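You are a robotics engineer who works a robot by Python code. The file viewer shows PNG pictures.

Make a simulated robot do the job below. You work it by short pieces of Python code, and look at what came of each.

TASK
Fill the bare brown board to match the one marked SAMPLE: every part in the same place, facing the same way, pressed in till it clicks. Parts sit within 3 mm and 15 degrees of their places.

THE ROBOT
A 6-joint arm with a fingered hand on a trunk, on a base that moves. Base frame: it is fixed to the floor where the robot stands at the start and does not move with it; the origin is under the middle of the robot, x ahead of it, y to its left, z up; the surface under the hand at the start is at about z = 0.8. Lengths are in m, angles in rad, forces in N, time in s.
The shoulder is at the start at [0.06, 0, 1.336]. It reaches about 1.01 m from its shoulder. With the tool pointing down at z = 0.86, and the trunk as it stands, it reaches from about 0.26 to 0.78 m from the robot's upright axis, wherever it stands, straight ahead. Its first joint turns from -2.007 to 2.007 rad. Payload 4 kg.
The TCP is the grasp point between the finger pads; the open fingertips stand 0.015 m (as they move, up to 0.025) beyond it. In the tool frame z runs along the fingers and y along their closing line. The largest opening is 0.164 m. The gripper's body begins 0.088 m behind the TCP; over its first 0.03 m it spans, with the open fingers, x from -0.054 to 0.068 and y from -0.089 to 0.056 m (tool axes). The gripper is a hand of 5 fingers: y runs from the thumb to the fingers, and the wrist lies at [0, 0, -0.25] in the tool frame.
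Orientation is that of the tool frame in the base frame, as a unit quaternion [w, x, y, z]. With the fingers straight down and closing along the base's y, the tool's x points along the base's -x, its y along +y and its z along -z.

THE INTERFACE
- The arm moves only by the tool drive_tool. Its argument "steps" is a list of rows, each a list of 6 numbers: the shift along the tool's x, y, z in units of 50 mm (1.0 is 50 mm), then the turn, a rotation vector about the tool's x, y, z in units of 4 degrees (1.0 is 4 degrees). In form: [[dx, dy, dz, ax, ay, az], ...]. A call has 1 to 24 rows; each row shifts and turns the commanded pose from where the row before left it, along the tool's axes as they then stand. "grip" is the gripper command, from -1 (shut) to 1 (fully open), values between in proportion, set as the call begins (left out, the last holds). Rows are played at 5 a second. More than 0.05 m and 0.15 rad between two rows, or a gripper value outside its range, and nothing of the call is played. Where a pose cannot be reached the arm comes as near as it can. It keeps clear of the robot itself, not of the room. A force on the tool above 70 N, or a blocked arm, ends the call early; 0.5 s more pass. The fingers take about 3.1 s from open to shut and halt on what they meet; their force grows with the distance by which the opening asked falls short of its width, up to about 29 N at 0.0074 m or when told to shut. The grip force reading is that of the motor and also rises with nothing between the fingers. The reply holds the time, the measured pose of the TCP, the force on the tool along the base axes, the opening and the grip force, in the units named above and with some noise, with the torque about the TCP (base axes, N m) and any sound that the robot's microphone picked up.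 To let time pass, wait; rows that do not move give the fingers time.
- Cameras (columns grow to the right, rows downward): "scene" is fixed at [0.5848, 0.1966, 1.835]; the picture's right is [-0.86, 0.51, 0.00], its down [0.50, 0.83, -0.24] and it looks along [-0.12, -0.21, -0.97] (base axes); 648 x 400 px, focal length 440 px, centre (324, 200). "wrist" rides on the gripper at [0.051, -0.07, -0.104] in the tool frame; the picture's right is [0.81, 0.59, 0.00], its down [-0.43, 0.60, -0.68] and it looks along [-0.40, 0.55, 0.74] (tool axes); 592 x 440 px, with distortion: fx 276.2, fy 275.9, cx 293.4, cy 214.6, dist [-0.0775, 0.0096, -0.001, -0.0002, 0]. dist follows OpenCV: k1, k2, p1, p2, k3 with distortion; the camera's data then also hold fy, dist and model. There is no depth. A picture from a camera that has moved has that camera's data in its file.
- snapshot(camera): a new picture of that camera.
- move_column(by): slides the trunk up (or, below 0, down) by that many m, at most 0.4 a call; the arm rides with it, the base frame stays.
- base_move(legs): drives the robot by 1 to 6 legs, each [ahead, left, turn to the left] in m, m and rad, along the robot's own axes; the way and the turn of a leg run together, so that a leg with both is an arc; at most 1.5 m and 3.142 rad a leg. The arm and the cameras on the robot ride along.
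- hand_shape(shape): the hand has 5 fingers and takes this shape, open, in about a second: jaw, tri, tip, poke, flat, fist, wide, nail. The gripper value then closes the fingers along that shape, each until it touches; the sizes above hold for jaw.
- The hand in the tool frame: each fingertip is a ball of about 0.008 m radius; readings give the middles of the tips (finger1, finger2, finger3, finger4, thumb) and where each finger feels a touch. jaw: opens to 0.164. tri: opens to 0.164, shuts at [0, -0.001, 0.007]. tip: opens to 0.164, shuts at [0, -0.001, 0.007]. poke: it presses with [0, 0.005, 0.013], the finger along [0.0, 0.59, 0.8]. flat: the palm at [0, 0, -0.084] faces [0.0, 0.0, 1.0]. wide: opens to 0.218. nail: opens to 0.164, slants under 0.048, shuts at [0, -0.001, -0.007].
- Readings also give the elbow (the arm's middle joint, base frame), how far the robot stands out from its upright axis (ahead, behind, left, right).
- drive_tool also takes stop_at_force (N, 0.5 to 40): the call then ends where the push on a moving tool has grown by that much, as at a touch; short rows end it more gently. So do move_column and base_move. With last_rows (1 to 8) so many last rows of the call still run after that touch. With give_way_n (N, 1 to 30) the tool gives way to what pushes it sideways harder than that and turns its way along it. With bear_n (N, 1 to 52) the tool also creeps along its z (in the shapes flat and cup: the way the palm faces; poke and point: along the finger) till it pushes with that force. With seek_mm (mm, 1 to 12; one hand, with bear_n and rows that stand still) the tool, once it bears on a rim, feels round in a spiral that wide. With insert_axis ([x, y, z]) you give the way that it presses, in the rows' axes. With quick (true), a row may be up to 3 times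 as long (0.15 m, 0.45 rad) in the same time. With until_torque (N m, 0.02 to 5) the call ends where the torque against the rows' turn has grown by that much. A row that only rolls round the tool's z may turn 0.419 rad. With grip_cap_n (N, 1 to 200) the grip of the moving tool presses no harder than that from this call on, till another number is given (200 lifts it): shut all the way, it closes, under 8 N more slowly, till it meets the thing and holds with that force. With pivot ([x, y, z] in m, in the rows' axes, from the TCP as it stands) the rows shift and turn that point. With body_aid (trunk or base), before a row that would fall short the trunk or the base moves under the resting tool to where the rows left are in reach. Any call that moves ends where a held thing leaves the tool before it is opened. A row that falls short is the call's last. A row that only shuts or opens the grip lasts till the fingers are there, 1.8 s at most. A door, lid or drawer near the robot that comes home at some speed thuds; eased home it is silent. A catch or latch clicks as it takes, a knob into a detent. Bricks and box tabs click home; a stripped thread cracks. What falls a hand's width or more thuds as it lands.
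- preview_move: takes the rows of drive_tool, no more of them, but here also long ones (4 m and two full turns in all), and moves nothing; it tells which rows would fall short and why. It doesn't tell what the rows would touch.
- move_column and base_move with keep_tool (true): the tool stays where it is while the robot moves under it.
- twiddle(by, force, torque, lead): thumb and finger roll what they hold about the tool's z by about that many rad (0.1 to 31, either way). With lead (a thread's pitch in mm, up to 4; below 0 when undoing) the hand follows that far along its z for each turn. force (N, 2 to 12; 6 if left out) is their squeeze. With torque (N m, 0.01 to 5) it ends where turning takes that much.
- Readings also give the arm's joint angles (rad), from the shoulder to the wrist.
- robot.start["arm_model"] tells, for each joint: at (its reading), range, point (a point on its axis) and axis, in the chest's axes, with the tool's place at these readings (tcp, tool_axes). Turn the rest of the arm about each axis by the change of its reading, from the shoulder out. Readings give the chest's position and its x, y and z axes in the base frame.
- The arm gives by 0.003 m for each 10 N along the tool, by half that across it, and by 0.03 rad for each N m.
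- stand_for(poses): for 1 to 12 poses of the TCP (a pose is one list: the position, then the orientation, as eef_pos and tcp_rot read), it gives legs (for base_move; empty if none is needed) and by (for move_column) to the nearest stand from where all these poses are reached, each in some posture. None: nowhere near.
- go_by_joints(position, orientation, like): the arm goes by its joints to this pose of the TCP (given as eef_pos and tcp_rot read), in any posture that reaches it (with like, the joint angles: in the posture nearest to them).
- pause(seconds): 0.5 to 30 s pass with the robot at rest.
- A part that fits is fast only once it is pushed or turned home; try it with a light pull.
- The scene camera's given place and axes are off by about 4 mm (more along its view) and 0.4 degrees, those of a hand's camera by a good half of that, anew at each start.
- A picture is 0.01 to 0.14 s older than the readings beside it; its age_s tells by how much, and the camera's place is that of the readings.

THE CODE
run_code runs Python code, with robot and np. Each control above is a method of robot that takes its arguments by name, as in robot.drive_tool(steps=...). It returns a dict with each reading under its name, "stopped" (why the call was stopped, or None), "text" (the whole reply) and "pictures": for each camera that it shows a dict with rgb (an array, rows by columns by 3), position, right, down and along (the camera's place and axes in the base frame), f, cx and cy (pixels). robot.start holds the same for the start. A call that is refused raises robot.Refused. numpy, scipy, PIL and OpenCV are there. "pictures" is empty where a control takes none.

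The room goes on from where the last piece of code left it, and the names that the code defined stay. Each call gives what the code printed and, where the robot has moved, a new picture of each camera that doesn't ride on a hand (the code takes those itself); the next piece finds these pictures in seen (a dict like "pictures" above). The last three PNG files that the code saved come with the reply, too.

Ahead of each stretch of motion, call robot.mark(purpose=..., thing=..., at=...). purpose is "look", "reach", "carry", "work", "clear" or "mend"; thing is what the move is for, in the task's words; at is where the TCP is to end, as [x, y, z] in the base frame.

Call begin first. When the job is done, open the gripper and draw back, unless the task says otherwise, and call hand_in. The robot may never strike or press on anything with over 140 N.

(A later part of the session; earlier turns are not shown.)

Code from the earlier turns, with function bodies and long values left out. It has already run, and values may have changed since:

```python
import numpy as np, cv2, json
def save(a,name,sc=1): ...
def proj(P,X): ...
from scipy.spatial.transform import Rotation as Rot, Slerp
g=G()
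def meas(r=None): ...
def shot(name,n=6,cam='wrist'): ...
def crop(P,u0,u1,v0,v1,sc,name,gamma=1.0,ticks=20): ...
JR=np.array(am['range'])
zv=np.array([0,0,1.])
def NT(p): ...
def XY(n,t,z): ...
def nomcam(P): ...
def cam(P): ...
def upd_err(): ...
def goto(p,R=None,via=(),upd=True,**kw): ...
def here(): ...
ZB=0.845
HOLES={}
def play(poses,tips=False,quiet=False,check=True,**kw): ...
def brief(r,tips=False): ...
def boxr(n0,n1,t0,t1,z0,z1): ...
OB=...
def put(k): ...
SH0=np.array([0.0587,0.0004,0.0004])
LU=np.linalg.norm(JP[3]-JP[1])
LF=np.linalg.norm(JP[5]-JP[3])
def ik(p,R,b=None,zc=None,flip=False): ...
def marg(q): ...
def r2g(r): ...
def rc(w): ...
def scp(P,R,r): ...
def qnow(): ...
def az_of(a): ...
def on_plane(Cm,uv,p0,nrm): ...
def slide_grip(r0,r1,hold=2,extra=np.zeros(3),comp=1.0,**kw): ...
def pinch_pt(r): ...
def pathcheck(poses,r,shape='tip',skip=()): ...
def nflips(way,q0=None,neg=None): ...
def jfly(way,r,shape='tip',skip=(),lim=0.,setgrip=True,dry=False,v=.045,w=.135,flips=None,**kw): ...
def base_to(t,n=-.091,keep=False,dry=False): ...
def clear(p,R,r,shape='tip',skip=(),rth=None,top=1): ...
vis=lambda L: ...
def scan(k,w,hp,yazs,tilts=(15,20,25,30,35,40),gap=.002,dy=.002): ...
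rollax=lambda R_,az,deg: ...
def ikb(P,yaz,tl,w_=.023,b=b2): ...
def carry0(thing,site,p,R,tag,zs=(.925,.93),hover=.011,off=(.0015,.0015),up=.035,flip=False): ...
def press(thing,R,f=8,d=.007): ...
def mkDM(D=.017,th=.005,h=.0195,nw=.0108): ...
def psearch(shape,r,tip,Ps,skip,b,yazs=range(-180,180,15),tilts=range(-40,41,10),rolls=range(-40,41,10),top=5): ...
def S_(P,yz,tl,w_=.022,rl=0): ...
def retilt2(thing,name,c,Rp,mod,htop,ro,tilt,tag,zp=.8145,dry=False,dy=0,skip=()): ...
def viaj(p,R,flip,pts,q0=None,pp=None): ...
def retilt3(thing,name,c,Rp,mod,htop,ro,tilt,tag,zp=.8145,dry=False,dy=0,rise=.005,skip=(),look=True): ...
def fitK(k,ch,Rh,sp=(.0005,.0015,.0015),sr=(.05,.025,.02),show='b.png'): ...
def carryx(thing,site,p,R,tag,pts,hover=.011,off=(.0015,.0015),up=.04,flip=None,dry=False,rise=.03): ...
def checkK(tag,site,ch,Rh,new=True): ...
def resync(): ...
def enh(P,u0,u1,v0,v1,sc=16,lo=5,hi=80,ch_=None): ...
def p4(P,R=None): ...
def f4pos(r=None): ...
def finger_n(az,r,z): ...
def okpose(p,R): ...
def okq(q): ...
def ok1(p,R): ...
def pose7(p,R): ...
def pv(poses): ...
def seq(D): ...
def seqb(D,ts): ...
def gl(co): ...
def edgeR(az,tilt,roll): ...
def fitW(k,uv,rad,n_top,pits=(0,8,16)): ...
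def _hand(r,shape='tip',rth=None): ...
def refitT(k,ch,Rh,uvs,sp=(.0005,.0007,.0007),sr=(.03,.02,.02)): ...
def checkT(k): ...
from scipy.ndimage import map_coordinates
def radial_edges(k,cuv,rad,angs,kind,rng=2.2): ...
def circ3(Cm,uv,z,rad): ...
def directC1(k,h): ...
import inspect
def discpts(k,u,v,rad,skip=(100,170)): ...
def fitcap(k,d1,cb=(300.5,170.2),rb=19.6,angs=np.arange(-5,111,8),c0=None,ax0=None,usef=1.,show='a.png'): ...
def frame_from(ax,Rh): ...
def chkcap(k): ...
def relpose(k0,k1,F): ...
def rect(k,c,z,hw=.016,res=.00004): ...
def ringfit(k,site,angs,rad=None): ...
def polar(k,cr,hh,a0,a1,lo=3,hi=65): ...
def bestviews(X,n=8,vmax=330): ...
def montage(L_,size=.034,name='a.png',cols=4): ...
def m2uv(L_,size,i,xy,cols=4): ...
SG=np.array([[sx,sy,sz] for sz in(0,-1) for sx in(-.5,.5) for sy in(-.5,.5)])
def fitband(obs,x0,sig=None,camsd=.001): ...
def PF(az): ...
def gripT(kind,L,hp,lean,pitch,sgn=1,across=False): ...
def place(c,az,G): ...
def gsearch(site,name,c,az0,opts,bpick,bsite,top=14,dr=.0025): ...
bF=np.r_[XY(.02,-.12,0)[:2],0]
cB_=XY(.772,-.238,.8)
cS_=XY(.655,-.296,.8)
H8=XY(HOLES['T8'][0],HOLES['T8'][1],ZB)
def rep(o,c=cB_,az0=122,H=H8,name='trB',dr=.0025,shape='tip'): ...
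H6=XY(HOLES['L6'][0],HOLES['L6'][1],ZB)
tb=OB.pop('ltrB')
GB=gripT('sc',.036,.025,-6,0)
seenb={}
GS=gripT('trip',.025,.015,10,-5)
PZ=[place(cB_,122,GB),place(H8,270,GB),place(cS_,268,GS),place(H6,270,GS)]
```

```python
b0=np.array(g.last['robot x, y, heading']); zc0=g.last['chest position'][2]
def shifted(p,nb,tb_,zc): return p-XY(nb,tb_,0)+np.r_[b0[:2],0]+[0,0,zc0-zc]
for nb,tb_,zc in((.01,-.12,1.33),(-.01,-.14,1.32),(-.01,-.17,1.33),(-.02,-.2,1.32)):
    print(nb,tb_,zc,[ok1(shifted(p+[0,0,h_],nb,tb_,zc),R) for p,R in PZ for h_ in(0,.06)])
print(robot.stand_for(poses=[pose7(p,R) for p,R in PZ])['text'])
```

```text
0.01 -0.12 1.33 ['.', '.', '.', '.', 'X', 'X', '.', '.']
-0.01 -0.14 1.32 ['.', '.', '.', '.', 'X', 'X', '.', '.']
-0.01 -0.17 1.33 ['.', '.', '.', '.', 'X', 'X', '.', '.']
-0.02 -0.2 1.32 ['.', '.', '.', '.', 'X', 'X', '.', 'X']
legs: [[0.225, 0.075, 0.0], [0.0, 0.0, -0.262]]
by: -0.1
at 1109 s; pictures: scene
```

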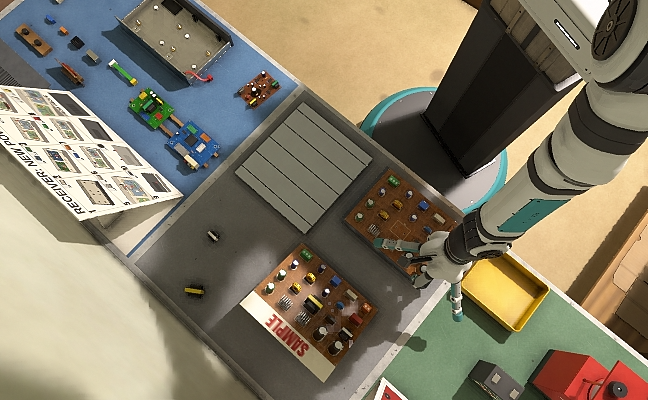

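```python
ims=[crop(g.pics[k_],0,592,0,440,1,None,.6,0) for k_ in('R13a','B13','K10','V15','R0','W0')]
save(np.vstack([np.hstack(ims[:3]),np.hstack(ims[3:])]),'a.png')
```

```text
at 1109 s; pictures: a.png
```

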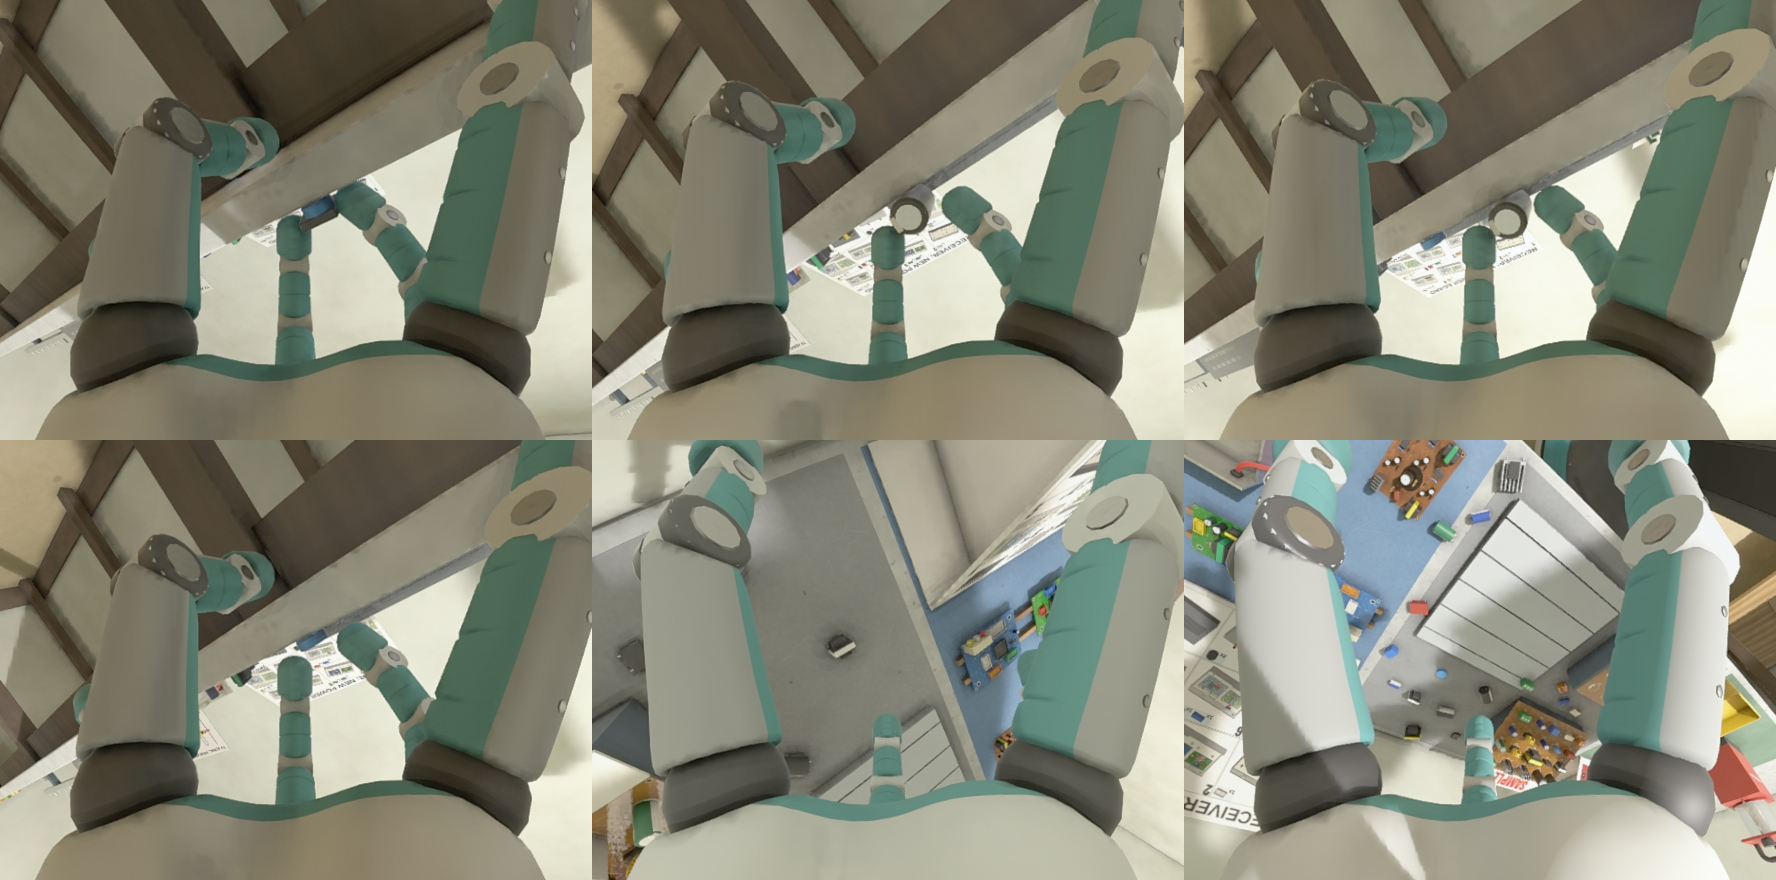

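```python
def okt(p,R):
    d=g.R.T@(p-g.p)/.05; rv=np.degrees(Rot.from_matrix(g.R.T@R).as_rotvec())/4
    return robot.preview_move(steps=[np.r_[d,rv].tolist()])['text']
print(okt(shifted(PZ[2][0],.005,-.115,1.32),PZ[2][1]))
b=np.r_[XY(.005,-.115,0)[:2],0]
for p,R in PZ: print('  ',[(ik(p,R,b=b,zc=1.32,flip=f).round(2).tolist(),round(float(marg(ik(p,R,b=b,zc=1.32,flip=f))),2)) for f in(False,True)])
for ln in(-3,-6,-9):
    G=gripT('sc',.036,.025,ln,0); p,R=place(cB_,122,G); p2,R2=place(H8,270,G); r_=G[2]+.003/.588
    print(ln,NT(p),clear(p,R,r_,skip=('ltrB',),top=3),clear(p2,R2,G[2]+.002/.588,top=3),ik(p2,R2,b=b,zc=1.32).round(2))
p_,R_=meas(); print('if the base moves with the arm fixed',NT(p_+XY(.123,-.061,0)))
```

```text
would fall short: row 1 (row 1: joint 6 at its end (1 is at the shoulder); short by 0.162 m and 0.681 rad; another posture of the arm reaches the last pose; with body_aid the robot looks for a place from which the rows are in reach)
fingertips at the last pose, as now bent (base frame): [[0.669, 0.004, 0.948], [0.595, -0.077, 0.918], [0.567, -0.086, 0.912], [0.457, -0.059, 0.907], [0.569, -0.039, 0.911]]
   [([-0.1, 1.44, 0.0, 0.9, 0.11, 0.73, -0.84], 0.55), ([-0.1, 1.44, 0.0, 0.9, -3.03, -0.73, 2.3], -0.17)]
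   [([-0.72, 0.88, 0.0, 2.11, 0.17, 0.25, -2.9], 0.1), ([-0.72, 0.88, 0.0, 2.11, -2.97, -0.25, 0.24], -0.11)]
   [([-0.06, 1.22, 0.0, 1.44, -0.16, 0.3, 1.5], 1.09), ([-0.06, 1.22, 0.0, 1.44, 2.98, -0.3, -1.64], -0.12)]
   [([-1.12, 0.89, 0.0, 2.16, -1.42, 0.19, -2.49], 0.4), ([-1.12, 0.89, 0.0, 2.16, 1.72, -0.19, 0.65], 0.4)]
-3 [ 0.742  -0.2568  0.8302] [(10.2, 'wall', 'f3'), (13.6, 'table', 'th'), (19.5, 'ltrS', 'th')] [(2.5, 'bD7', 'f3'), (3.7, 'bL9', 'f2'), (15.4, 'holder', 'th')] [-0.74  0.86  0.    2.15  0.12  0.18 -2.84]
-6 [ 0.7418 -0.2569  0.8283] [(9.3, 'table', 'th'), (12.5, 'wall', 'f3'), (17.2, 'ltrS', 'th')] [(2.6, 'bD7', 'f3'), (3.8, 'bL9', 'f2'), (11.8, 'holder', 'th')] [-0.72  0.88  0.    2.11  0.17  0.25 -2.9 ]
-9 [ 0.7417 -0.2569  0.8264] [(4.9, 'table', 'th'), (14.2, 'ltrS', 'th'), (14.9, 'wall', 'f3')] [(2.7, 'bD7', 'f3'), (3.9, 'bL9', 'f2'), (8.4, 'holder', 'th')] [-0.71  0.9   0.    2.07  0.19  0.32 -2.93]
if the base moves with the arm fixed [0.526  0.0599 0.8717]
at 1109 s; pictures: scene
```

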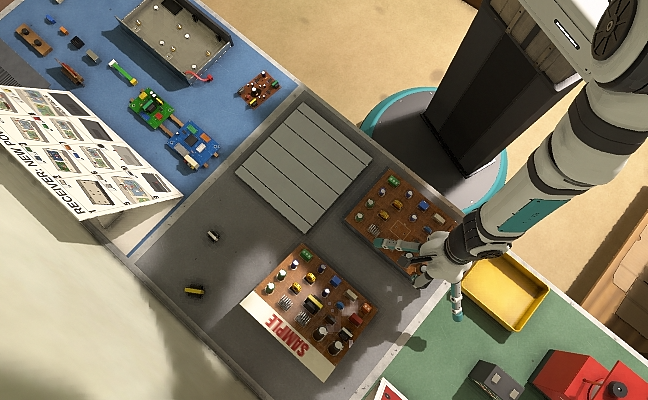

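```python
thing='big transformer (T8)'
OB['ltrB']=(cB_+[0,0,.016],PF(122),np.array([.018,.0135,.016])); OB['ltrS']=(cS_+[0,0,.012],PF(88),np.array([.0125,.0095,.012]))
GB=gripT('sc',.036,.025,-5,0); pB,RB=place(cB_,122,GB)
hov=pB+XY(-.025,0,.075); nb,tb_,zc=.005,-.115,1.32
ph=shifted(hov,nb,tb_,zc); print(NT(ph))
resync(); p0=here()
w2,f2_=viaj(ph,RB,False,[(.25,XY(.43,.07,.945))])
way=[(p0+[0,0,.02],g.R),(p0+[0,0,.045],g.R)]+w2+[(ph,RB)]; fl=[True,True]+f2_+[False]
g.r0=.025
ps_=jfly(way,.05,flips=fl,dry=True,v=.04,skip=('bC1',)); g.r0=None
print(np.array([NT(p) for p,_ in ps_]).round(3)); print(g.Qr.round(2)[::3])
```

```text
[ 0.5931 -0.1961  1.0027]
clearance 4.0 ('bC2', 'f3') 26 / 98
every row is in reach
fingertips at the last pose, as now bent (base frame): [[0.234, 0.316, 0.908], [0.323, 0.246, 0.893], [0.334, 0.218, 0.891], [0.315, 0.106, 0.895], [0.287, 0.216, 0.886]] 98
[[ 0.403  0.121  0.889]
 [ 0.403  0.118  0.891]
 [ 0.402  0.116  0.892]
 [ 0.402  0.113  0.892]
 [ 0.4    0.111  0.893]
 [ 0.399  0.109  0.893]
 [ 0.397  0.107  0.893]
 [ 0.395  0.105  0.893]
 [ 0.393  0.104  0.893]
 [ 0.391  0.103  0.893]
 [ 0.388  0.102  0.893]
 [ 0.386  0.101  0.893]
 [ 0.383  0.101  0.893]
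 [ 0.381  0.102  0.893]
 [ 0.378  0.102  0.893]
 [ 0.376  0.103  0.893]
 [ 0.374  0.104  0.893]
 [ 0.371  0.106  0.894]
 [ 0.37   0.108  0.894]
 [ 0.368  0.11   0.894]
 [ 0.367  0.112  0.895]
 [ 0.366  0.115  0.895]
 [ 0.365  0.117  0.896]
 [ 0.365  0.12   0.896]
 [ 0.365  0.122  0.897]
 [ 0.365  0.125  0.897]
 [ 0.366  0.128  0.898]
 [ 0.367  0.13   0.899]
 [ 0.368  0.132  0.9  ]
 [ 0.37   0.134  0.901]
 [ 0.372  0.136  0.901]
 [ 0.374  0.138  0.902]
 [ 0.376  0.139  0.903]
 [ 0.378  0.14   0.904]
 [ 0.381  0.14   0.905]
 [ 0.383  0.141  0.906]
 [ 0.386  0.141  0.907]
 [ 0.389  0.14   0.908]
 [ 0.391  0.139  0.909]
 [ 0.393  0.138  0.91 ]
 [ 0.395  0.137  0.911]
 [ 0.397  0.135  0.912]
 [ 0.399  0.133  0.913]
 [ 0.401  0.13   0.915]
 [ 0.403  0.127  0.916]
 [ 0.404  0.126  0.919]
 [ 0.404  0.127  0.92 ]
 [ 0.404  0.128  0.921]
 [ 0.403  0.128  0.922]
 [ 0.402  0.128  0.922]
 [ 0.401  0.128  0.923]
 [ 0.4    0.128  0.923]
 [ 0.398  0.127  0.924]
 [ 0.397  0.126  0.924]
 [ 0.395  0.125  0.925]
 [ 0.394  0.123  0.925]
 [ 0.392  0.121  0.926]
 [ 0.391  0.119  0.927]
 [ 0.39   0.116  0.927]
 [ 0.389  0.113  0.928]
 [ 0.389  0.11   0.928]
 [ 0.388  0.106  0.929]
 [ 0.388  0.103  0.93 ]
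 [ 0.389  0.099  0.931]
 [ 0.389  0.095  0.931]
 [ 0.39   0.092  0.932]
 [ 0.391  0.088  0.933]
 [ 0.393  0.084  0.934]
 [ 0.395  0.08   0.935]
 [ 0.397  0.077  0.937]
 [ 0.4    0.074  0.938]
 [ 0.403  0.071  0.939]
 [ 0.405  0.068  0.941]
 [ 0.409  0.065  0.942]
 [ 0.412  0.063  0.943]
 [ 0.415  0.061  0.945]
 [ 0.419  0.06   0.947]
 [ 0.422  0.059  0.948]
 [ 0.426  0.058  0.95 ]
 [ 0.43   0.057  0.952]
 [ 0.434  0.056  0.953]
 [ 0.438  0.054  0.956]
 [ 0.445  0.049  0.958]
 [ 0.462  0.026  0.965]
 [ 0.474  0.005  0.969]
 [ 0.484 -0.013  0.972]
 [ 0.493 -0.03   0.975]
 [ 0.503 -0.048  0.978]
 [ 0.512 -0.065  0.981]
 [ 0.521 -0.082  0.984]
 [ 0.531 -0.098  0.987]
 [ 0.54  -0.114  0.99 ]
 [ 0.55  -0.13   0.992]
 [ 0.56  -0.147  0.995]
 [ 0.57  -0.162  0.997]
 [ 0.581 -0.178  1.   ]
 [ 0.589 -0.19   1.002]
 [ 0.593 -0.196  1.003]]
[[-0.78  1.17  0.    1.78 -1.68  0.16 -0.96]
 [-0.76  1.16  0.    1.79 -1.48  0.14 -0.8 ]
 [-0.74  1.15  0.    1.8  -1.28  0.12 -0.62]
 [-0.73  1.15  0.    1.81 -1.08  0.1  -0.43]
 [-0.72  1.14  0.    1.82 -0.88  0.08 -0.24]
 [-0.71  1.13  0.    1.84 -0.67  0.06 -0.05]
 [-0.72  1.13  0.    1.85 -0.46  0.04  0.14]
 [-0.73  1.12  0.    1.87 -0.24  0.02  0.34]
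 [-0.74  1.12  0.    1.87 -0.03 -0.    0.54]
 [-0.75  1.12  0.    1.88  0.19 -0.02  0.74]
 [-0.77  1.11  0.    1.88  0.4  -0.04  0.94]
 [-0.78  1.11  0.    1.87  0.62 -0.06  1.14]
 [-0.79  1.11  0.    1.86  0.83 -0.09  1.33]
 [-0.79  1.11  0.    1.86  1.04 -0.11  1.53]
 [-0.79  1.1   0.    1.85  1.25 -0.13  1.72]
 [-0.77  1.09  0.    1.85  1.33 -0.12  1.78]
 [-0.76  1.08  0.    1.86  1.13 -0.09  1.57]
 [-0.74  1.07  0.    1.87  0.92 -0.05  1.36]
 [-0.73  1.06  0.    1.88  0.72 -0.02  1.15]
 [-0.71  1.05  0.    1.89  0.51  0.01  0.94]
 [-0.69  1.05  0.    1.89  0.3   0.05  0.73]
 [-0.67  1.04  0.    1.89  0.09  0.08  0.52]
 [-0.66  1.03  0.    1.88 -0.11  0.11  0.31]
 [-0.65  1.03  0.    1.87 -0.32  0.14  0.1 ]
 [-0.65  1.03  0.    1.86 -0.52  0.18 -0.1 ]
 [-0.65  1.02  0.    1.85 -0.72  0.21 -0.3 ]
 [-0.66  1.02  0.    1.84 -0.91  0.24 -0.5 ]
 [-0.68  1.02  0.    1.83 -1.1   0.28 -0.71]
 [-0.6   1.03  0.    1.75 -1.02  0.38 -0.87]
 [-0.49  1.05  0.    1.64 -0.74  0.46 -0.86]
 [-0.37  1.08  0.    1.51 -0.47  0.54 -0.86]
 [-0.24  1.12  0.    1.36 -0.2   0.62 -0.85]
 [-0.12  1.18  0.    1.2   0.06  0.7  -0.84]]
at 1109 s; pictures: scene
```

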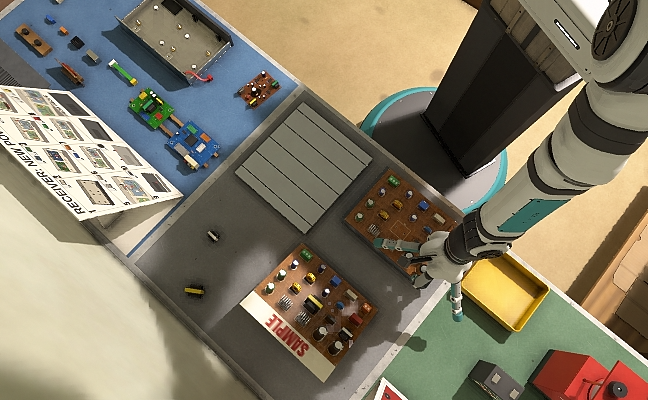

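```python
way=[(p0+[0,0,.02],g.R),(p0+[0,0,.045],g.R)]+w2+[(ph,RB)]; fl=nflips(way); print(fl)
g.r0=.025
ps_=jfly(way,.05,flips=fl,dry=True,v=.04,skip=('bC1',)); g.r0=None
print(np.array([NT(p) for p,_ in ps_]).round(3)); print(g.Qr.round(2)[::2]); g.r0=.025; print(pathcheck(ps_,.05)); g.r0=None
```

```text
[True, False, False, False]
clearance 13.4 ('bD7', 'f2') 0 / 22
every row is in reach
fingertips at the last pose, as now bent (base frame): [[0.514, 0.039, 1.01], [0.626, 0.019, 0.996], [0.649, 0.0, 0.996], [0.686, -0.106, 1.008], [0.608, -0.025, 0.992]] 22
[[ 0.403  0.121  0.89 ]
 [ 0.405  0.117  0.919]
 [ 0.415  0.103  0.929]
 [ 0.425  0.089  0.938]
 [ 0.434  0.075  0.948]
 [ 0.443  0.061  0.956]
 [ 0.453  0.043  0.961]
 [ 0.463  0.024  0.965]
 [ 0.473  0.006  0.969]
 [ 0.483 -0.012  0.972]
 [ 0.493 -0.03   0.975]
 [ 0.502 -0.047  0.978]
 [ 0.512 -0.064  0.981]
 [ 0.521 -0.081  0.984]
 [ 0.531 -0.098  0.987]
 [ 0.54  -0.114  0.989]
 [ 0.55  -0.13   0.992]
 [ 0.56  -0.146  0.995]
 [ 0.57  -0.162  0.997]
 [ 0.581 -0.178  1.   ]
 [ 0.589 -0.19   1.002]
 [ 0.593 -0.196  1.003]]
[[-0.78  1.17  0.    1.79 -1.68  0.16 -0.97]
 [-0.76  1.07  0.    1.84 -1.47  0.2  -1.04]
 [-0.73  1.04  0.    1.84 -1.35  0.27 -0.94]
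 [-0.67  1.02  0.    1.81 -1.2   0.32 -0.88]
 [-0.6   1.03  0.    1.76 -1.02  0.38 -0.87]
 [-0.53  1.04  0.    1.68 -0.84  0.43 -0.87]
 [-0.45  1.06  0.    1.6  -0.66  0.49 -0.86]
 [-0.37  1.08  0.    1.51 -0.47  0.54 -0.86]
 [-0.28  1.11  0.    1.41 -0.29  0.6  -0.85]
 [-0.2   1.14  0.    1.3  -0.11  0.65 -0.84]
 [-0.12  1.18  0.    1.2   0.06  0.7  -0.84]]
((-1.1, 'bC1', 'f2'), 0)
at 1109 s; pictures: scene
```

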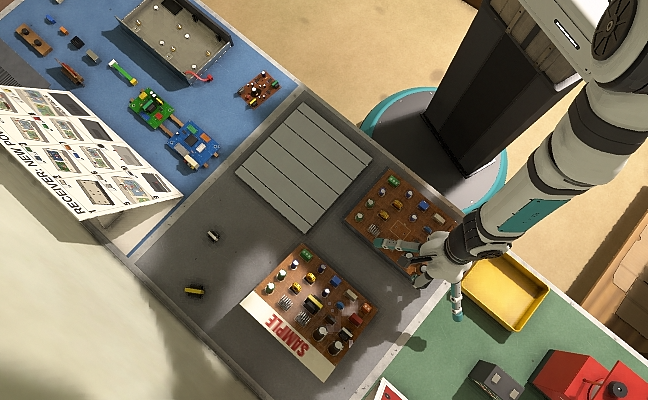

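```python
robot.mark(purpose='clear',thing='black capacitor (C1)',at=list(p0+[0,0,.045]))
ps2=[(p0+[0,0,.006],g.R),(p0+[0,0,.018],g.R),(p0+[0,0,.034],g.R)]+ps_[1:]
robot.mark(purpose='reach',thing=thing,at=list(pB))
r=play(ps2,grip=r2g(.05),grip_cap_n=2.5); print('POP' if 'pop' in r['text'] else 'no pop')
if not r['stopped']:
    r=base_to(tb_,nb)
    print(NT(meas()[0]),NT(hov))
```

```text
t 1113.9 ntz [ 0.5928 -0.1969  0.9997] err [-0.  -0.9 -3. ] deg [0.3 0.4 0. ] F [0.5, -0.6, -0.4] w 0.0828 gf 0.0 stop 
no pop
t 1115.9 ntz [ 0.7185 -0.2584  1.001 ] err [0. 0. 0.] deg [0. 0. 0.] F [0.3, 0.5, 0.2] w 0.0828 gf 0.2 stop 
base [ 0.0085 -0.1158  0.    ] -0.003
[ 0.7185 -0.2584  1.001 ] [ 0.7168 -0.2568  0.9039]
at 1116 s; pictures: scene
```

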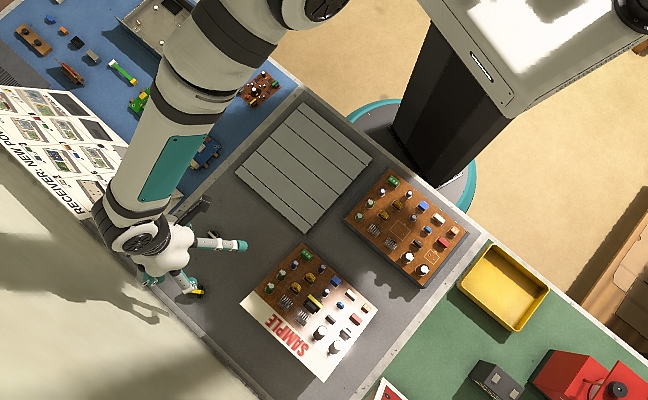

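```python
P=shot('TB0',4); print(g.last['chest position'],g.last['trunk travel left (down, up)'])
r=robot.move_column(by=float(1.32-g.last['chest position'][2])); g.last=r; resync(); brief(r); print(r['chest position'])
P=shot('TB1',8); a=crop(P,0,592,0,440,2,None,.7,40); 
X=cB_+[0,0,.032]+(SG*[.0363,.0074,.03])@PF(122).T
for u in proj(cam('TB1'),X): cv2.circle(a,tuple(((u+.5)*2).astype(int).tolist()),2,(255,0,0),-1)
save(a,'a.png'); u,v=proj(cam('TB1'),cB_+[0,0,.02]).round().astype(int); crop(P,u-40,u+40,v-40,v+40,11,'b.png',.6,10);
```

```text
[0.0464, -0.1069, 1.4181] [-0.946, 0.044]
t 1117.7 ntz [ 0.7181 -0.2581  0.9037] err [0. 0. 0.] deg [0. 0. 0.] F [0.1, -0.1, 0.1] w 0.0828 gf 0.1 stop 
[0.0453, -0.1076, 1.3205]
at 1118 s; pictures: scene, a.png, b.png
```

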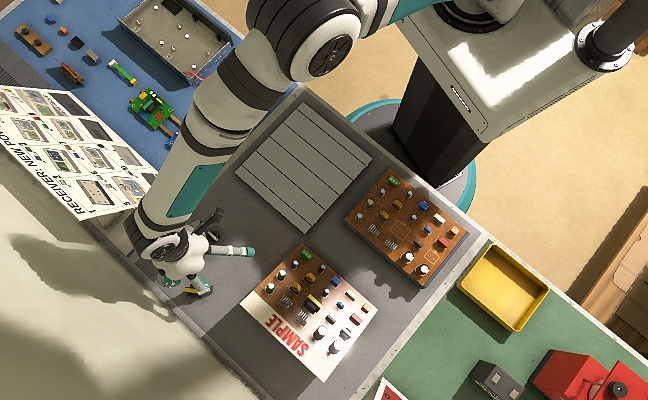

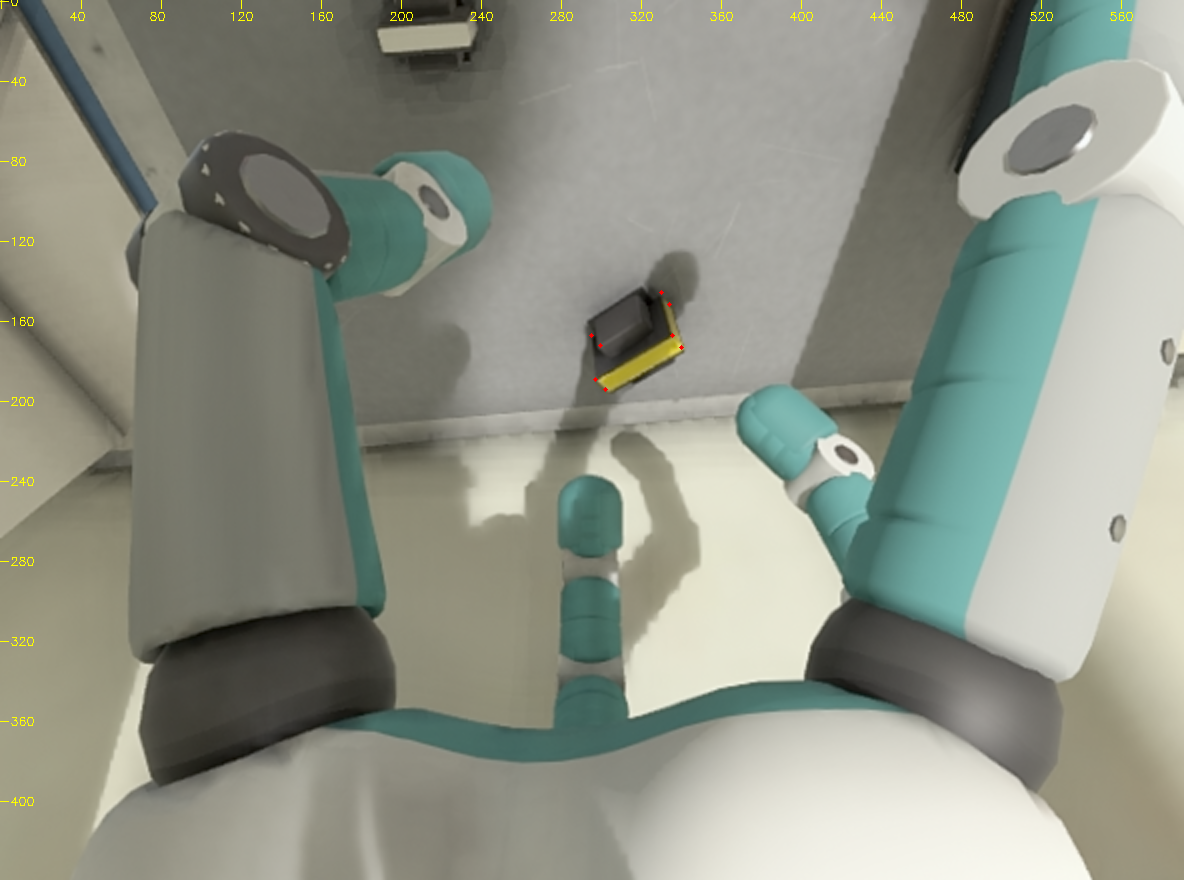

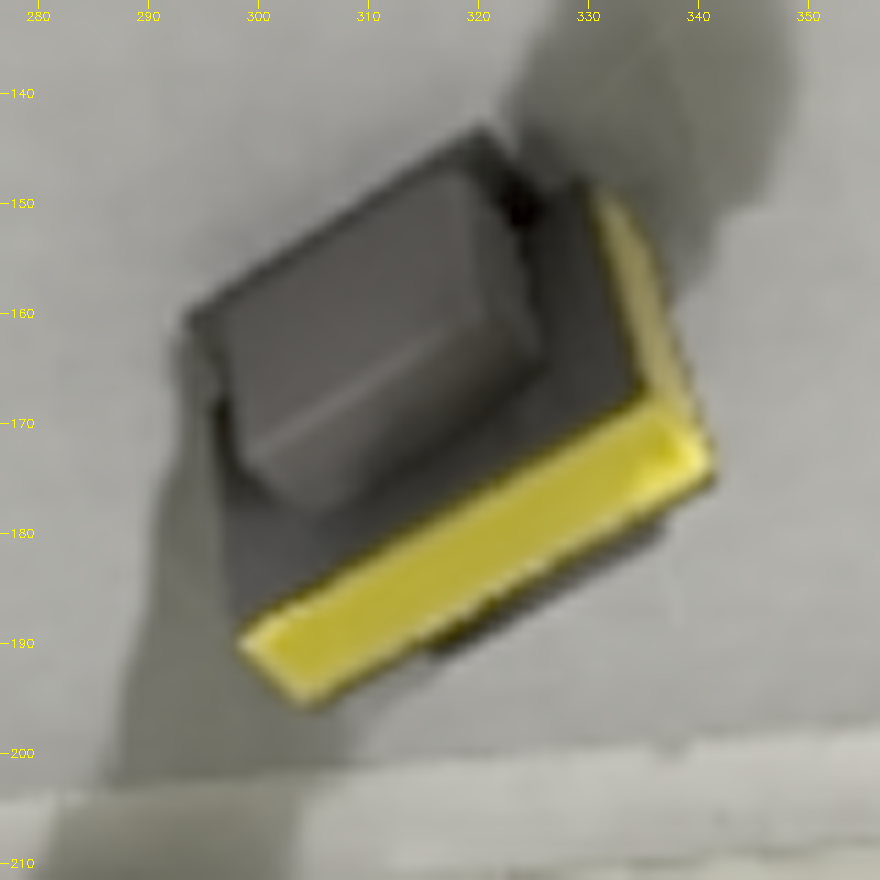

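```python
C_=cam('TB1')
for uv in((200,221.5),(260,216.5),(350,210),(440,203.5)): print(NT(on_plane(C_,uv,XY(0,0,.8),zv)).round(4))
def bandcorners(k,uv0,yellow=True):
    """refine the 4 top corners of the tape by fitting its edges"""
    A=g.pics[k]['avg'].astype(np.float32); Y=A[...,0]+A[...,1]-(2*A[...,2] if yellow else 0); uv0=np.array(uv0,float); c=uv0.mean(0); Ls=[]
    for i in range(4):
        a,b=uv0[i],uv0[(i+1)%4]; t_=(b-a)/np.linalg.norm(b-a); n_=np.array([t_[1],-t_[0]]); n_*=np.sign(n_@((a+b)/2-c)); ss=np.arange(-2,2.01,.05); Q=[]
        for f in np.linspace(.2,.8,12):
            p=a+(b-a)*f; pr=np.mean([map_coordinates(A[...,1],((p+t_*e)+ss[:,None]*n_)[:,::-1].T,order=3) for e in(-.5,0,.5)],0); Q.append(p+n_*ss[np.abs(np.gradient(pr)).argmax()])
        Q=np.array(Q); Ls.append((Q.mean(0),np.linalg.svd(Q-Q.mean(0))[2][0] if np.linalg.norm(b-a)>16 else t_))
    out=[]
    for i in range(4):
        (p,d),(q,e)=Ls[i-1],Ls[i]; out.append(p+d*np.linalg.solve(np.c_[d,-e],q-p)[0])
    return np.array(out)
u1=bandcorners('TB1',[(298.0,190.0),(304.3,196.1),(341.8,174.2),(335.5,167.5)]); print(u1.round(1))
for z_ in(.830,.832,.834):
    X=np.array([NT(on_plane(C_,u,XY(0,0,z_),zv)) for u in u1]); d=(X[2]+X[3]-X[0]-X[1])/2; print(z_,X.mean(0).round(4),round(np.linalg.norm(d)*1e3,1),round(np.degrees(np.arctan2(d[1],d[0])),1),np.linalg.norm(X[1]-X[0]).round(4))
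bp=np.array([NT(on_plane(C_,u,XY(0,0,.8),zv)) for u in((293.2,160.3),(320.3,142.3))]); print('base edge',bp.round(4),np.linalg.norm(bp[1]-bp[0]))
u,v=proj(cam('TB0'),cB_+[0,0,.02]).round().astype(int); crop(g.pics['TB0'],u-30,u+30,v-30,v+30,14,'b.png',.6,10);
```

```text
[ 0.8408 -0.3618  0.8   ]
[ 0.8409 -0.2967  0.8   ]
[ 0.8426 -0.2005  0.8   ]
[ 0.8444 -0.101   0.8   ]
[[298.  189.7]
 [304.2 195.6]
 [342.5 173.6]
 [336.7 167.5]]
0.83 [ 0.7745 -0.2367  0.83  ] 37.2 122.6 0.0087
0.832 [ 0.7728 -0.237   0.832 ] 36.8 122.6 0.0086
0.834 [ 0.7711 -0.2372  0.834 ] 36.3 122.6 0.0085
base edge [[ 0.7725 -0.2567  0.8   ]
 [ 0.7564 -0.2327  0.8   ]] 0.02885811293040716
at 1118 s; pictures: b.png
```

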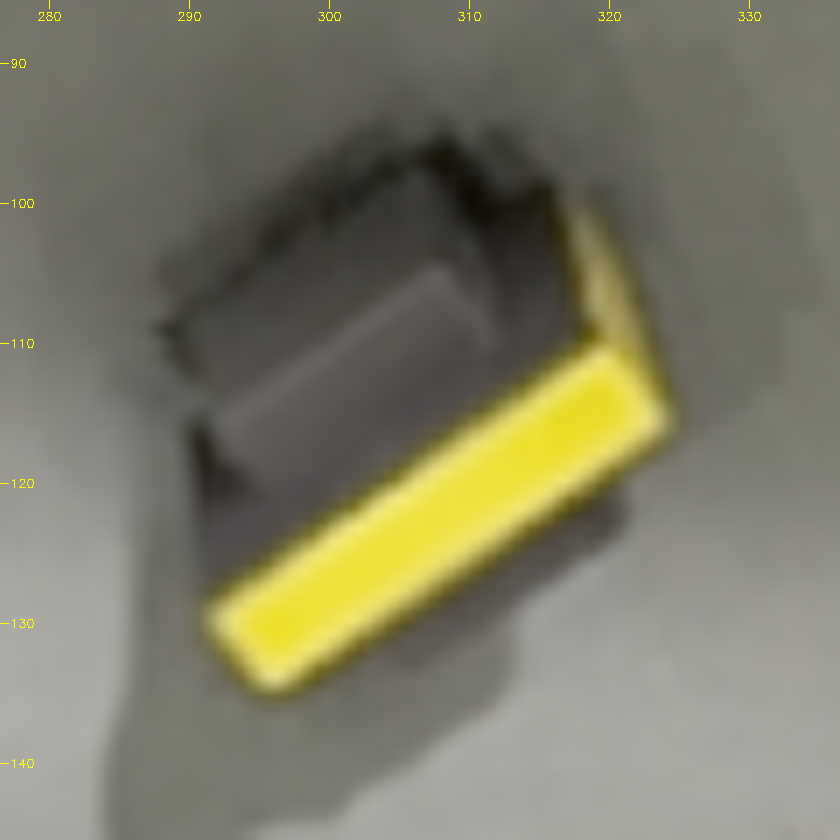

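```python
u0=bandcorners('TB0',[(290.5,129.6),(295.9,135.6),(325,115.6),(319.6,109.4)]); print(u0.round(1))
def tri(obs):
    A_=np.zeros((3,3)); b_=np.zeros(3); Ls=[]
    for k_,u in obs:
        C=cam(k_); d=on_plane(C,u,XY(0,0,.8),zv)-C['position']; d/=np.linalg.norm(d); M=np.eye(3)-np.outer(d,d); A_+=M; b_+=M@C['position']; Ls.append((M,C['position']))
    X=np.linalg.solve(A_,b_); return X,[round(np.linalg.norm(M@(X-p))*1e3,2) for M,p in Ls]
X=[]
for i in range(4): x,e=tri([('TB0',u0[i]),('TB1',u1[i])]); X.append(NT(x)); print(NT(x).round(4),e)
X=np.array(X); d=(X[2]+X[3]-X[0]-X[1])/2; print(X.mean(0).round(4),np.linalg.norm(d),np.degrees(np.arctan2(d[1],d[0])))
for a_,b_ in(((292,116.5),(299.3,173.6)),((307.5,104.3),(320,160.5)),((308,95.5),(320.3,142.3)),((288,108.5),(293.2,160.3))): x,e=tri([('TB0',a_),('TB1',b_)]); print('pt',(PF(122.6).T@(x-XY(X.mean(0)[0],X.mean(0)[1],.8))*1e3).round(1),e)
```

```text
[[291.2 129.6]
 [296.  134.9]
 [324.7 115.6]
 [319.7 110. ]]
[ 0.7807 -0.2556  0.8302] [np.float64(0.76), np.float64(0.76)]
[ 0.7871 -0.2508  0.8312] [np.float64(0.77), np.float64(0.77)]
[ 0.7668 -0.2197  0.8314] [np.float64(0.83), np.float64(0.83)]
[ 0.7597 -0.2248  0.8322] [np.float64(0.95), np.float64(0.95)]
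[ 0.7736 -0.2377  0.8313] 0.03716310060072722 123.67869944115058
pt [-10.6  12.7  24.5] [np.float64(0.78), np.float64(0.78)]
pt [10.8 15.6 28.4] [np.float64(0.69), np.float64(0.69)]
pt [11.3  9.4 -4.4] [np.float64(1.18), np.float64(1.18)]
pt [-13.4  15.3   6.3] [np.float64(0.56), np.float64(0.56)]
at 1118 s; pictures: none, as the robot has not moved
```

```python
OB['wall']=boxr(.838,.9,-1.2,1.,.79,1.6)
cB_=XY(.7736,-.237,.8); azB=123; OB['ltrB']=(cB_+[0,0,.0155],PF(azB),np.array([.018,.0135,.0155]))
GB=gripT('sc',.036,.024,-5,0); pB,RB=place(cB_,azB,GB); Pk=cB_+[0,0,.024]; ro=.05
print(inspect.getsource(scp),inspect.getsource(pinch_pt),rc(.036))
p1=scp(Pk+[0,0,.016],RB,ro); way=[(scp(Pk+[0,0,.035],RB,ro),RB),(p1,RB)]
print(clear(scp(Pk,RB,ro),RB,ro,skip=('ltrB',),top=3))
r=jfly(way,ro,flips=nflips(way),v=.02,skip=('ltrB',),setgrip=False)
P=shot('TB2',8); a=crop(P,250,410,140,290,6,'a.png',.6,10); print(r['fingertips'])
```

```text
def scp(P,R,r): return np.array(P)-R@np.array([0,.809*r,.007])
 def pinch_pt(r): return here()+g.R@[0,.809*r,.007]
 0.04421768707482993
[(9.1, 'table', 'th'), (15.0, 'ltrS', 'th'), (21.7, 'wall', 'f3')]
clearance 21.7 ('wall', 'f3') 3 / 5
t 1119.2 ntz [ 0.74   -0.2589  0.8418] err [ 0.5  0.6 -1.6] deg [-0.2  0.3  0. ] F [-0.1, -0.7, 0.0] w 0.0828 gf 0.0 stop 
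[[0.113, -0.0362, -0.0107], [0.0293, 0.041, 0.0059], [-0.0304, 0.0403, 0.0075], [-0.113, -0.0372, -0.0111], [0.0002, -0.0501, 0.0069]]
at 1119 s; pictures: scene, a.png
```

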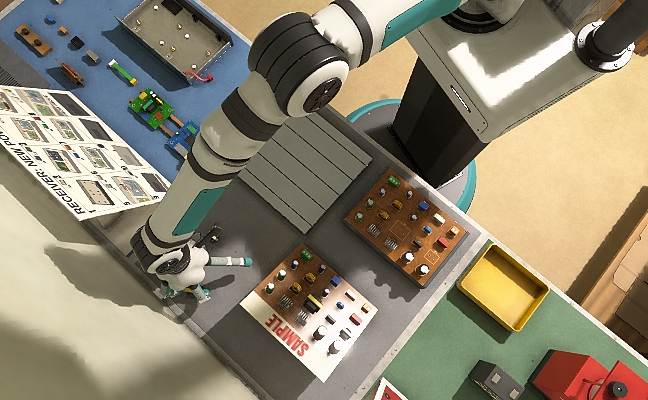

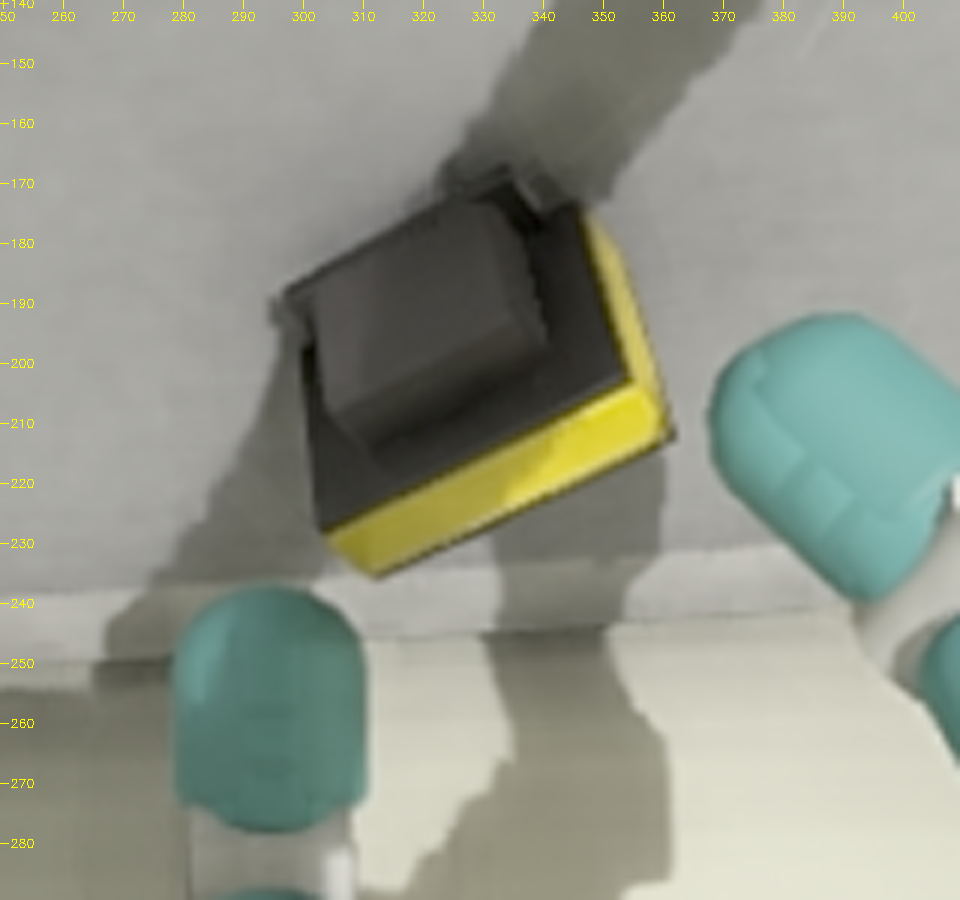

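```python
u2=bandcorners('TB2',[(303.7,228.6),(311.8,235.5),(361,211.6),(355,203)]); print(u2.round(1))
X=[]
for i in range(4): x,e=tri([('TB0',u0[i]),('TB1',u1[i]),('TB2',u2[i])]); X.append(NT(x)); print(NT(x).round(4),e)
C_=cam('TB2')
for z_ in(.830,.831,.832,.833):
    X=np.array([NT(on_plane(C_,u,XY(0,0,z_),zv)) for u in u2]); d=(X[2]+X[3]-X[0]-X[1])/2; print(z_,X.mean(0).round(4),round(np.linalg.norm(d)*1e3,1),round(np.degrees(np.arctan2(d[1],d[0])),1),np.linalg.norm(X[1]-X[0]).round(4))
bp=np.array([NT(on_plane(C_,u,XY(0,0,.8),zv)) for u in((296.3,188),(333.8,167))]); print('base edge',bp.round(4),bp.mean(0),np.linalg.norm(bp[1]-bp[0]))
save(enh(dict(rgb=P['avg']),285,370,155,245,10,1,60),'a.png')
```

```text
[[303.  229.3]
 [312.2 237.1]
 [360.9 211. ]
 [355.7 203.6]]
[ 0.781  -0.2554  0.8297] [np.float64(0.97), np.float64(0.56), np.float64(0.41)]
[ 0.7865 -0.2504  0.832 ] [np.float64(1.22), np.float64(0.33), np.float64(0.91)]
[ 0.7681 -0.2198  0.8296] [np.float64(0.49), np.float64(1.24), np.float64(0.76)]
[ 0.7605 -0.2247  0.8309] [np.float64(0.94), np.float64(0.98), np.float64(0.13)]
0.83 [ 0.7746 -0.2373  0.83  ] 35.9 124.5 0.0101
0.831 [ 0.7735 -0.2375  0.831 ] 35.5 124.5 0.01
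0.832 [ 0.7723 -0.2377  0.832 ] 35.2 124.5 0.01
0.833 [ 0.7712 -0.2379  0.833 ] 34.9 124.5 0.0099
base edge [[ 0.7728 -0.2572  0.8   ]
 [ 0.7574 -0.2327  0.8   ]] [ 0.7651 -0.245   0.8   ] 0.02891414536702417
at 1119 s; pictures: a.png
```

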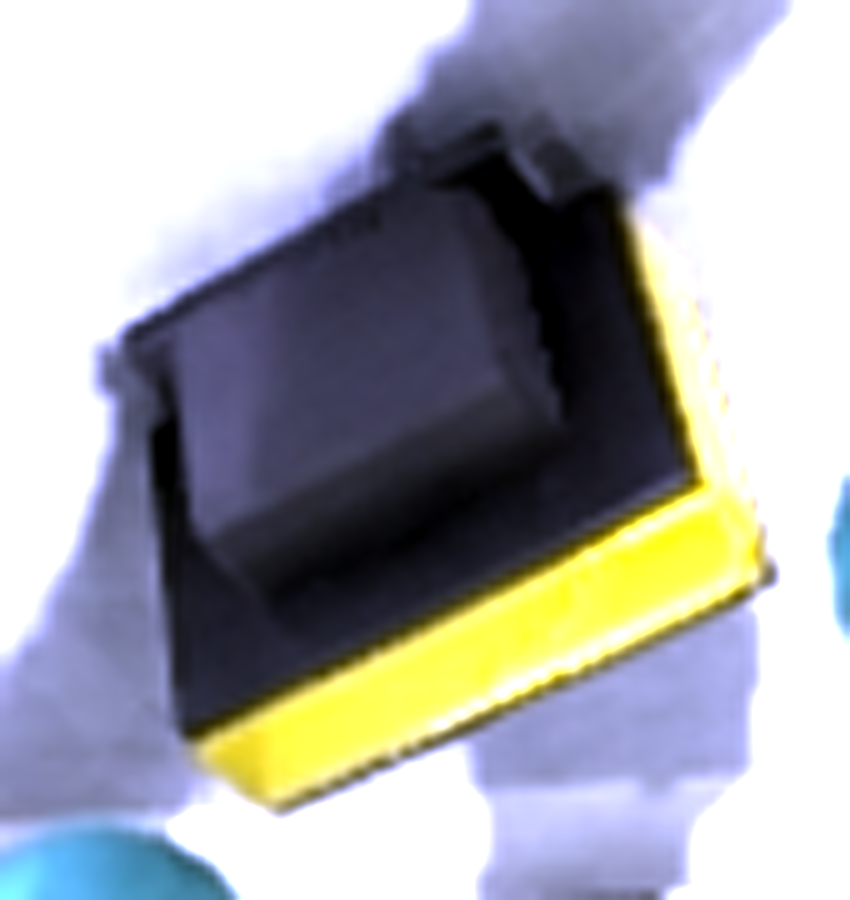

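```python
cB_=XY(.774,-.2372,.8); Pk=cB_+[0,0,.0235]; w=.036; r1=rc(w)+.0014; g.rl=rc(w)-.004
r=goto(scp(Pk,RB,ro),RB,v=.007,stop_at_force=2.5)
r=slide_grip(ro,r1,hold=2,extra=Pk-pinch_pt(ro),grip_cap_n=3.5); upd_err()
print(NT(pinch_pt(r1)-Pk)*1e3, r['fingertips'])
P=shot('TB3',8); a=crop(P,260,400,160,290,6,'a.png',.6,10)
```

```text
t 1120.5 ntz [ 0.7391 -0.2594  0.8275] err [-0.6 -0.1  0.6] deg [-0.2  0.3  0. ] F [-0.5, -0.4, 0.1] w 0.0828 gf 0.1 stop 
t 1121.6 ntz [ 0.7416 -0.2576  0.8279] err [-0.9 -0.4  0.6] deg [-0.2  0.3  0. ] F [0.3, 0.6, -0.6] w 0.0735 gf 0.0 stop 
    mean force: [0.4, 0.24, -0.01]
[-1.0148 -0.0943  0.6431] [[0.1133, -0.0379, -0.0111], [0.0267, 0.0361, 0.0061], [-0.0259, 0.0369, 0.0069], [-0.1091, -0.035, -0.0079], [0.0001, -0.0449, 0.0069]]
at 1122 s; pictures: scene, a.png
```

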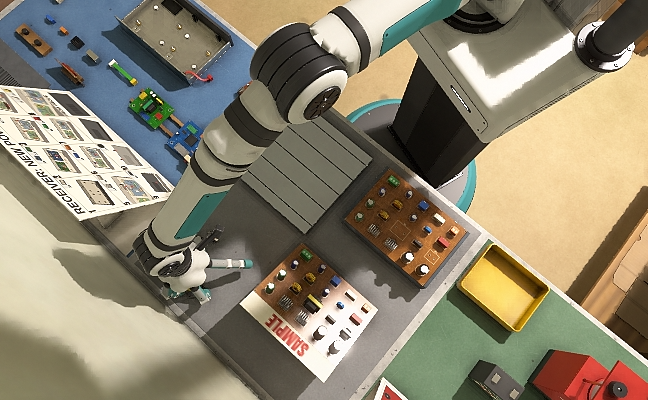

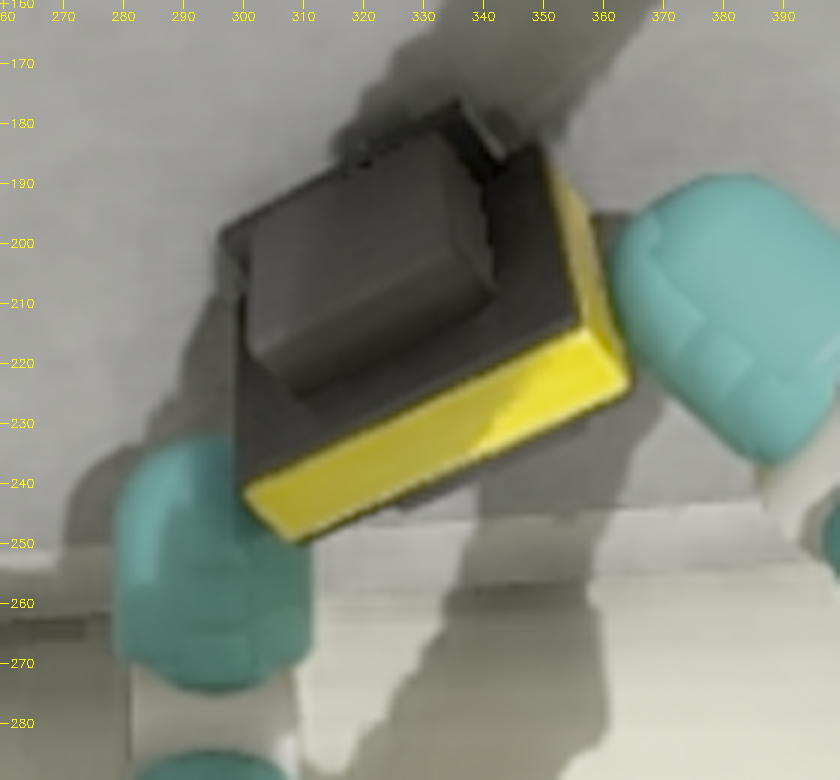

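```python
u3=bandcorners('TB3',[(299.8,241.8),(308,250),(364.8,223),(357.5,213.7)]); C_=cam('TB3')
X=np.array([on_plane(C_,u,XY(0,0,.8308),zv) for u in u3]); n_=nomcam(g.pics['TB3']); d=(X[2]+X[3]-X[0]-X[1])/2
print(u3.round(1),NT(X.mean(0)),np.linalg.norm(d),az_of(d),'top centre in tool',(n_['Rt'].T@(X.mean(0)-n_['pt'])*1e3).round(1))
r=slide_grip(r1,g.rl,hold=3,extra=g.R[:,1]*.0003,comp=1.0)
P=shot('TB4',8); a=crop(P,260,400,160,290,6,'a.png',.6,10); print(r['fingertips'])
```

```text
[[299.5 241.7]
 [308.1 250.4]
 [364.9 223.9]
 [357.2 214.1]] [ 0.7697 -0.2388  0.8308] 0.036512641514712445 123.3676102170946 top centre in tool [ 0.4 33.9 -0. ]
t 1123.2 ntz [ 0.7451 -0.2549  0.8279] err [-0.5  0.1 -0.4] deg [-0.2  0.3  0. ] F [0.7, 0.0, 0.3] w 0.066 gf 0.0 stop 
    mean force: [0.03, 0.01, -0.39]
    touch: [-, [0.0178, 0.0313, 0.0067], [-0.0181, 0.0296, 0.0069], -, -]
[[0.1113, -0.0355, -0.0084], [0.0252, 0.0315, 0.006], [-0.0248, 0.0334, 0.0061], [-0.1098, -0.0359, -0.0085], [0.0002, -0.0405, 0.0063]]
at 1123 s; pictures: scene, a.png
```

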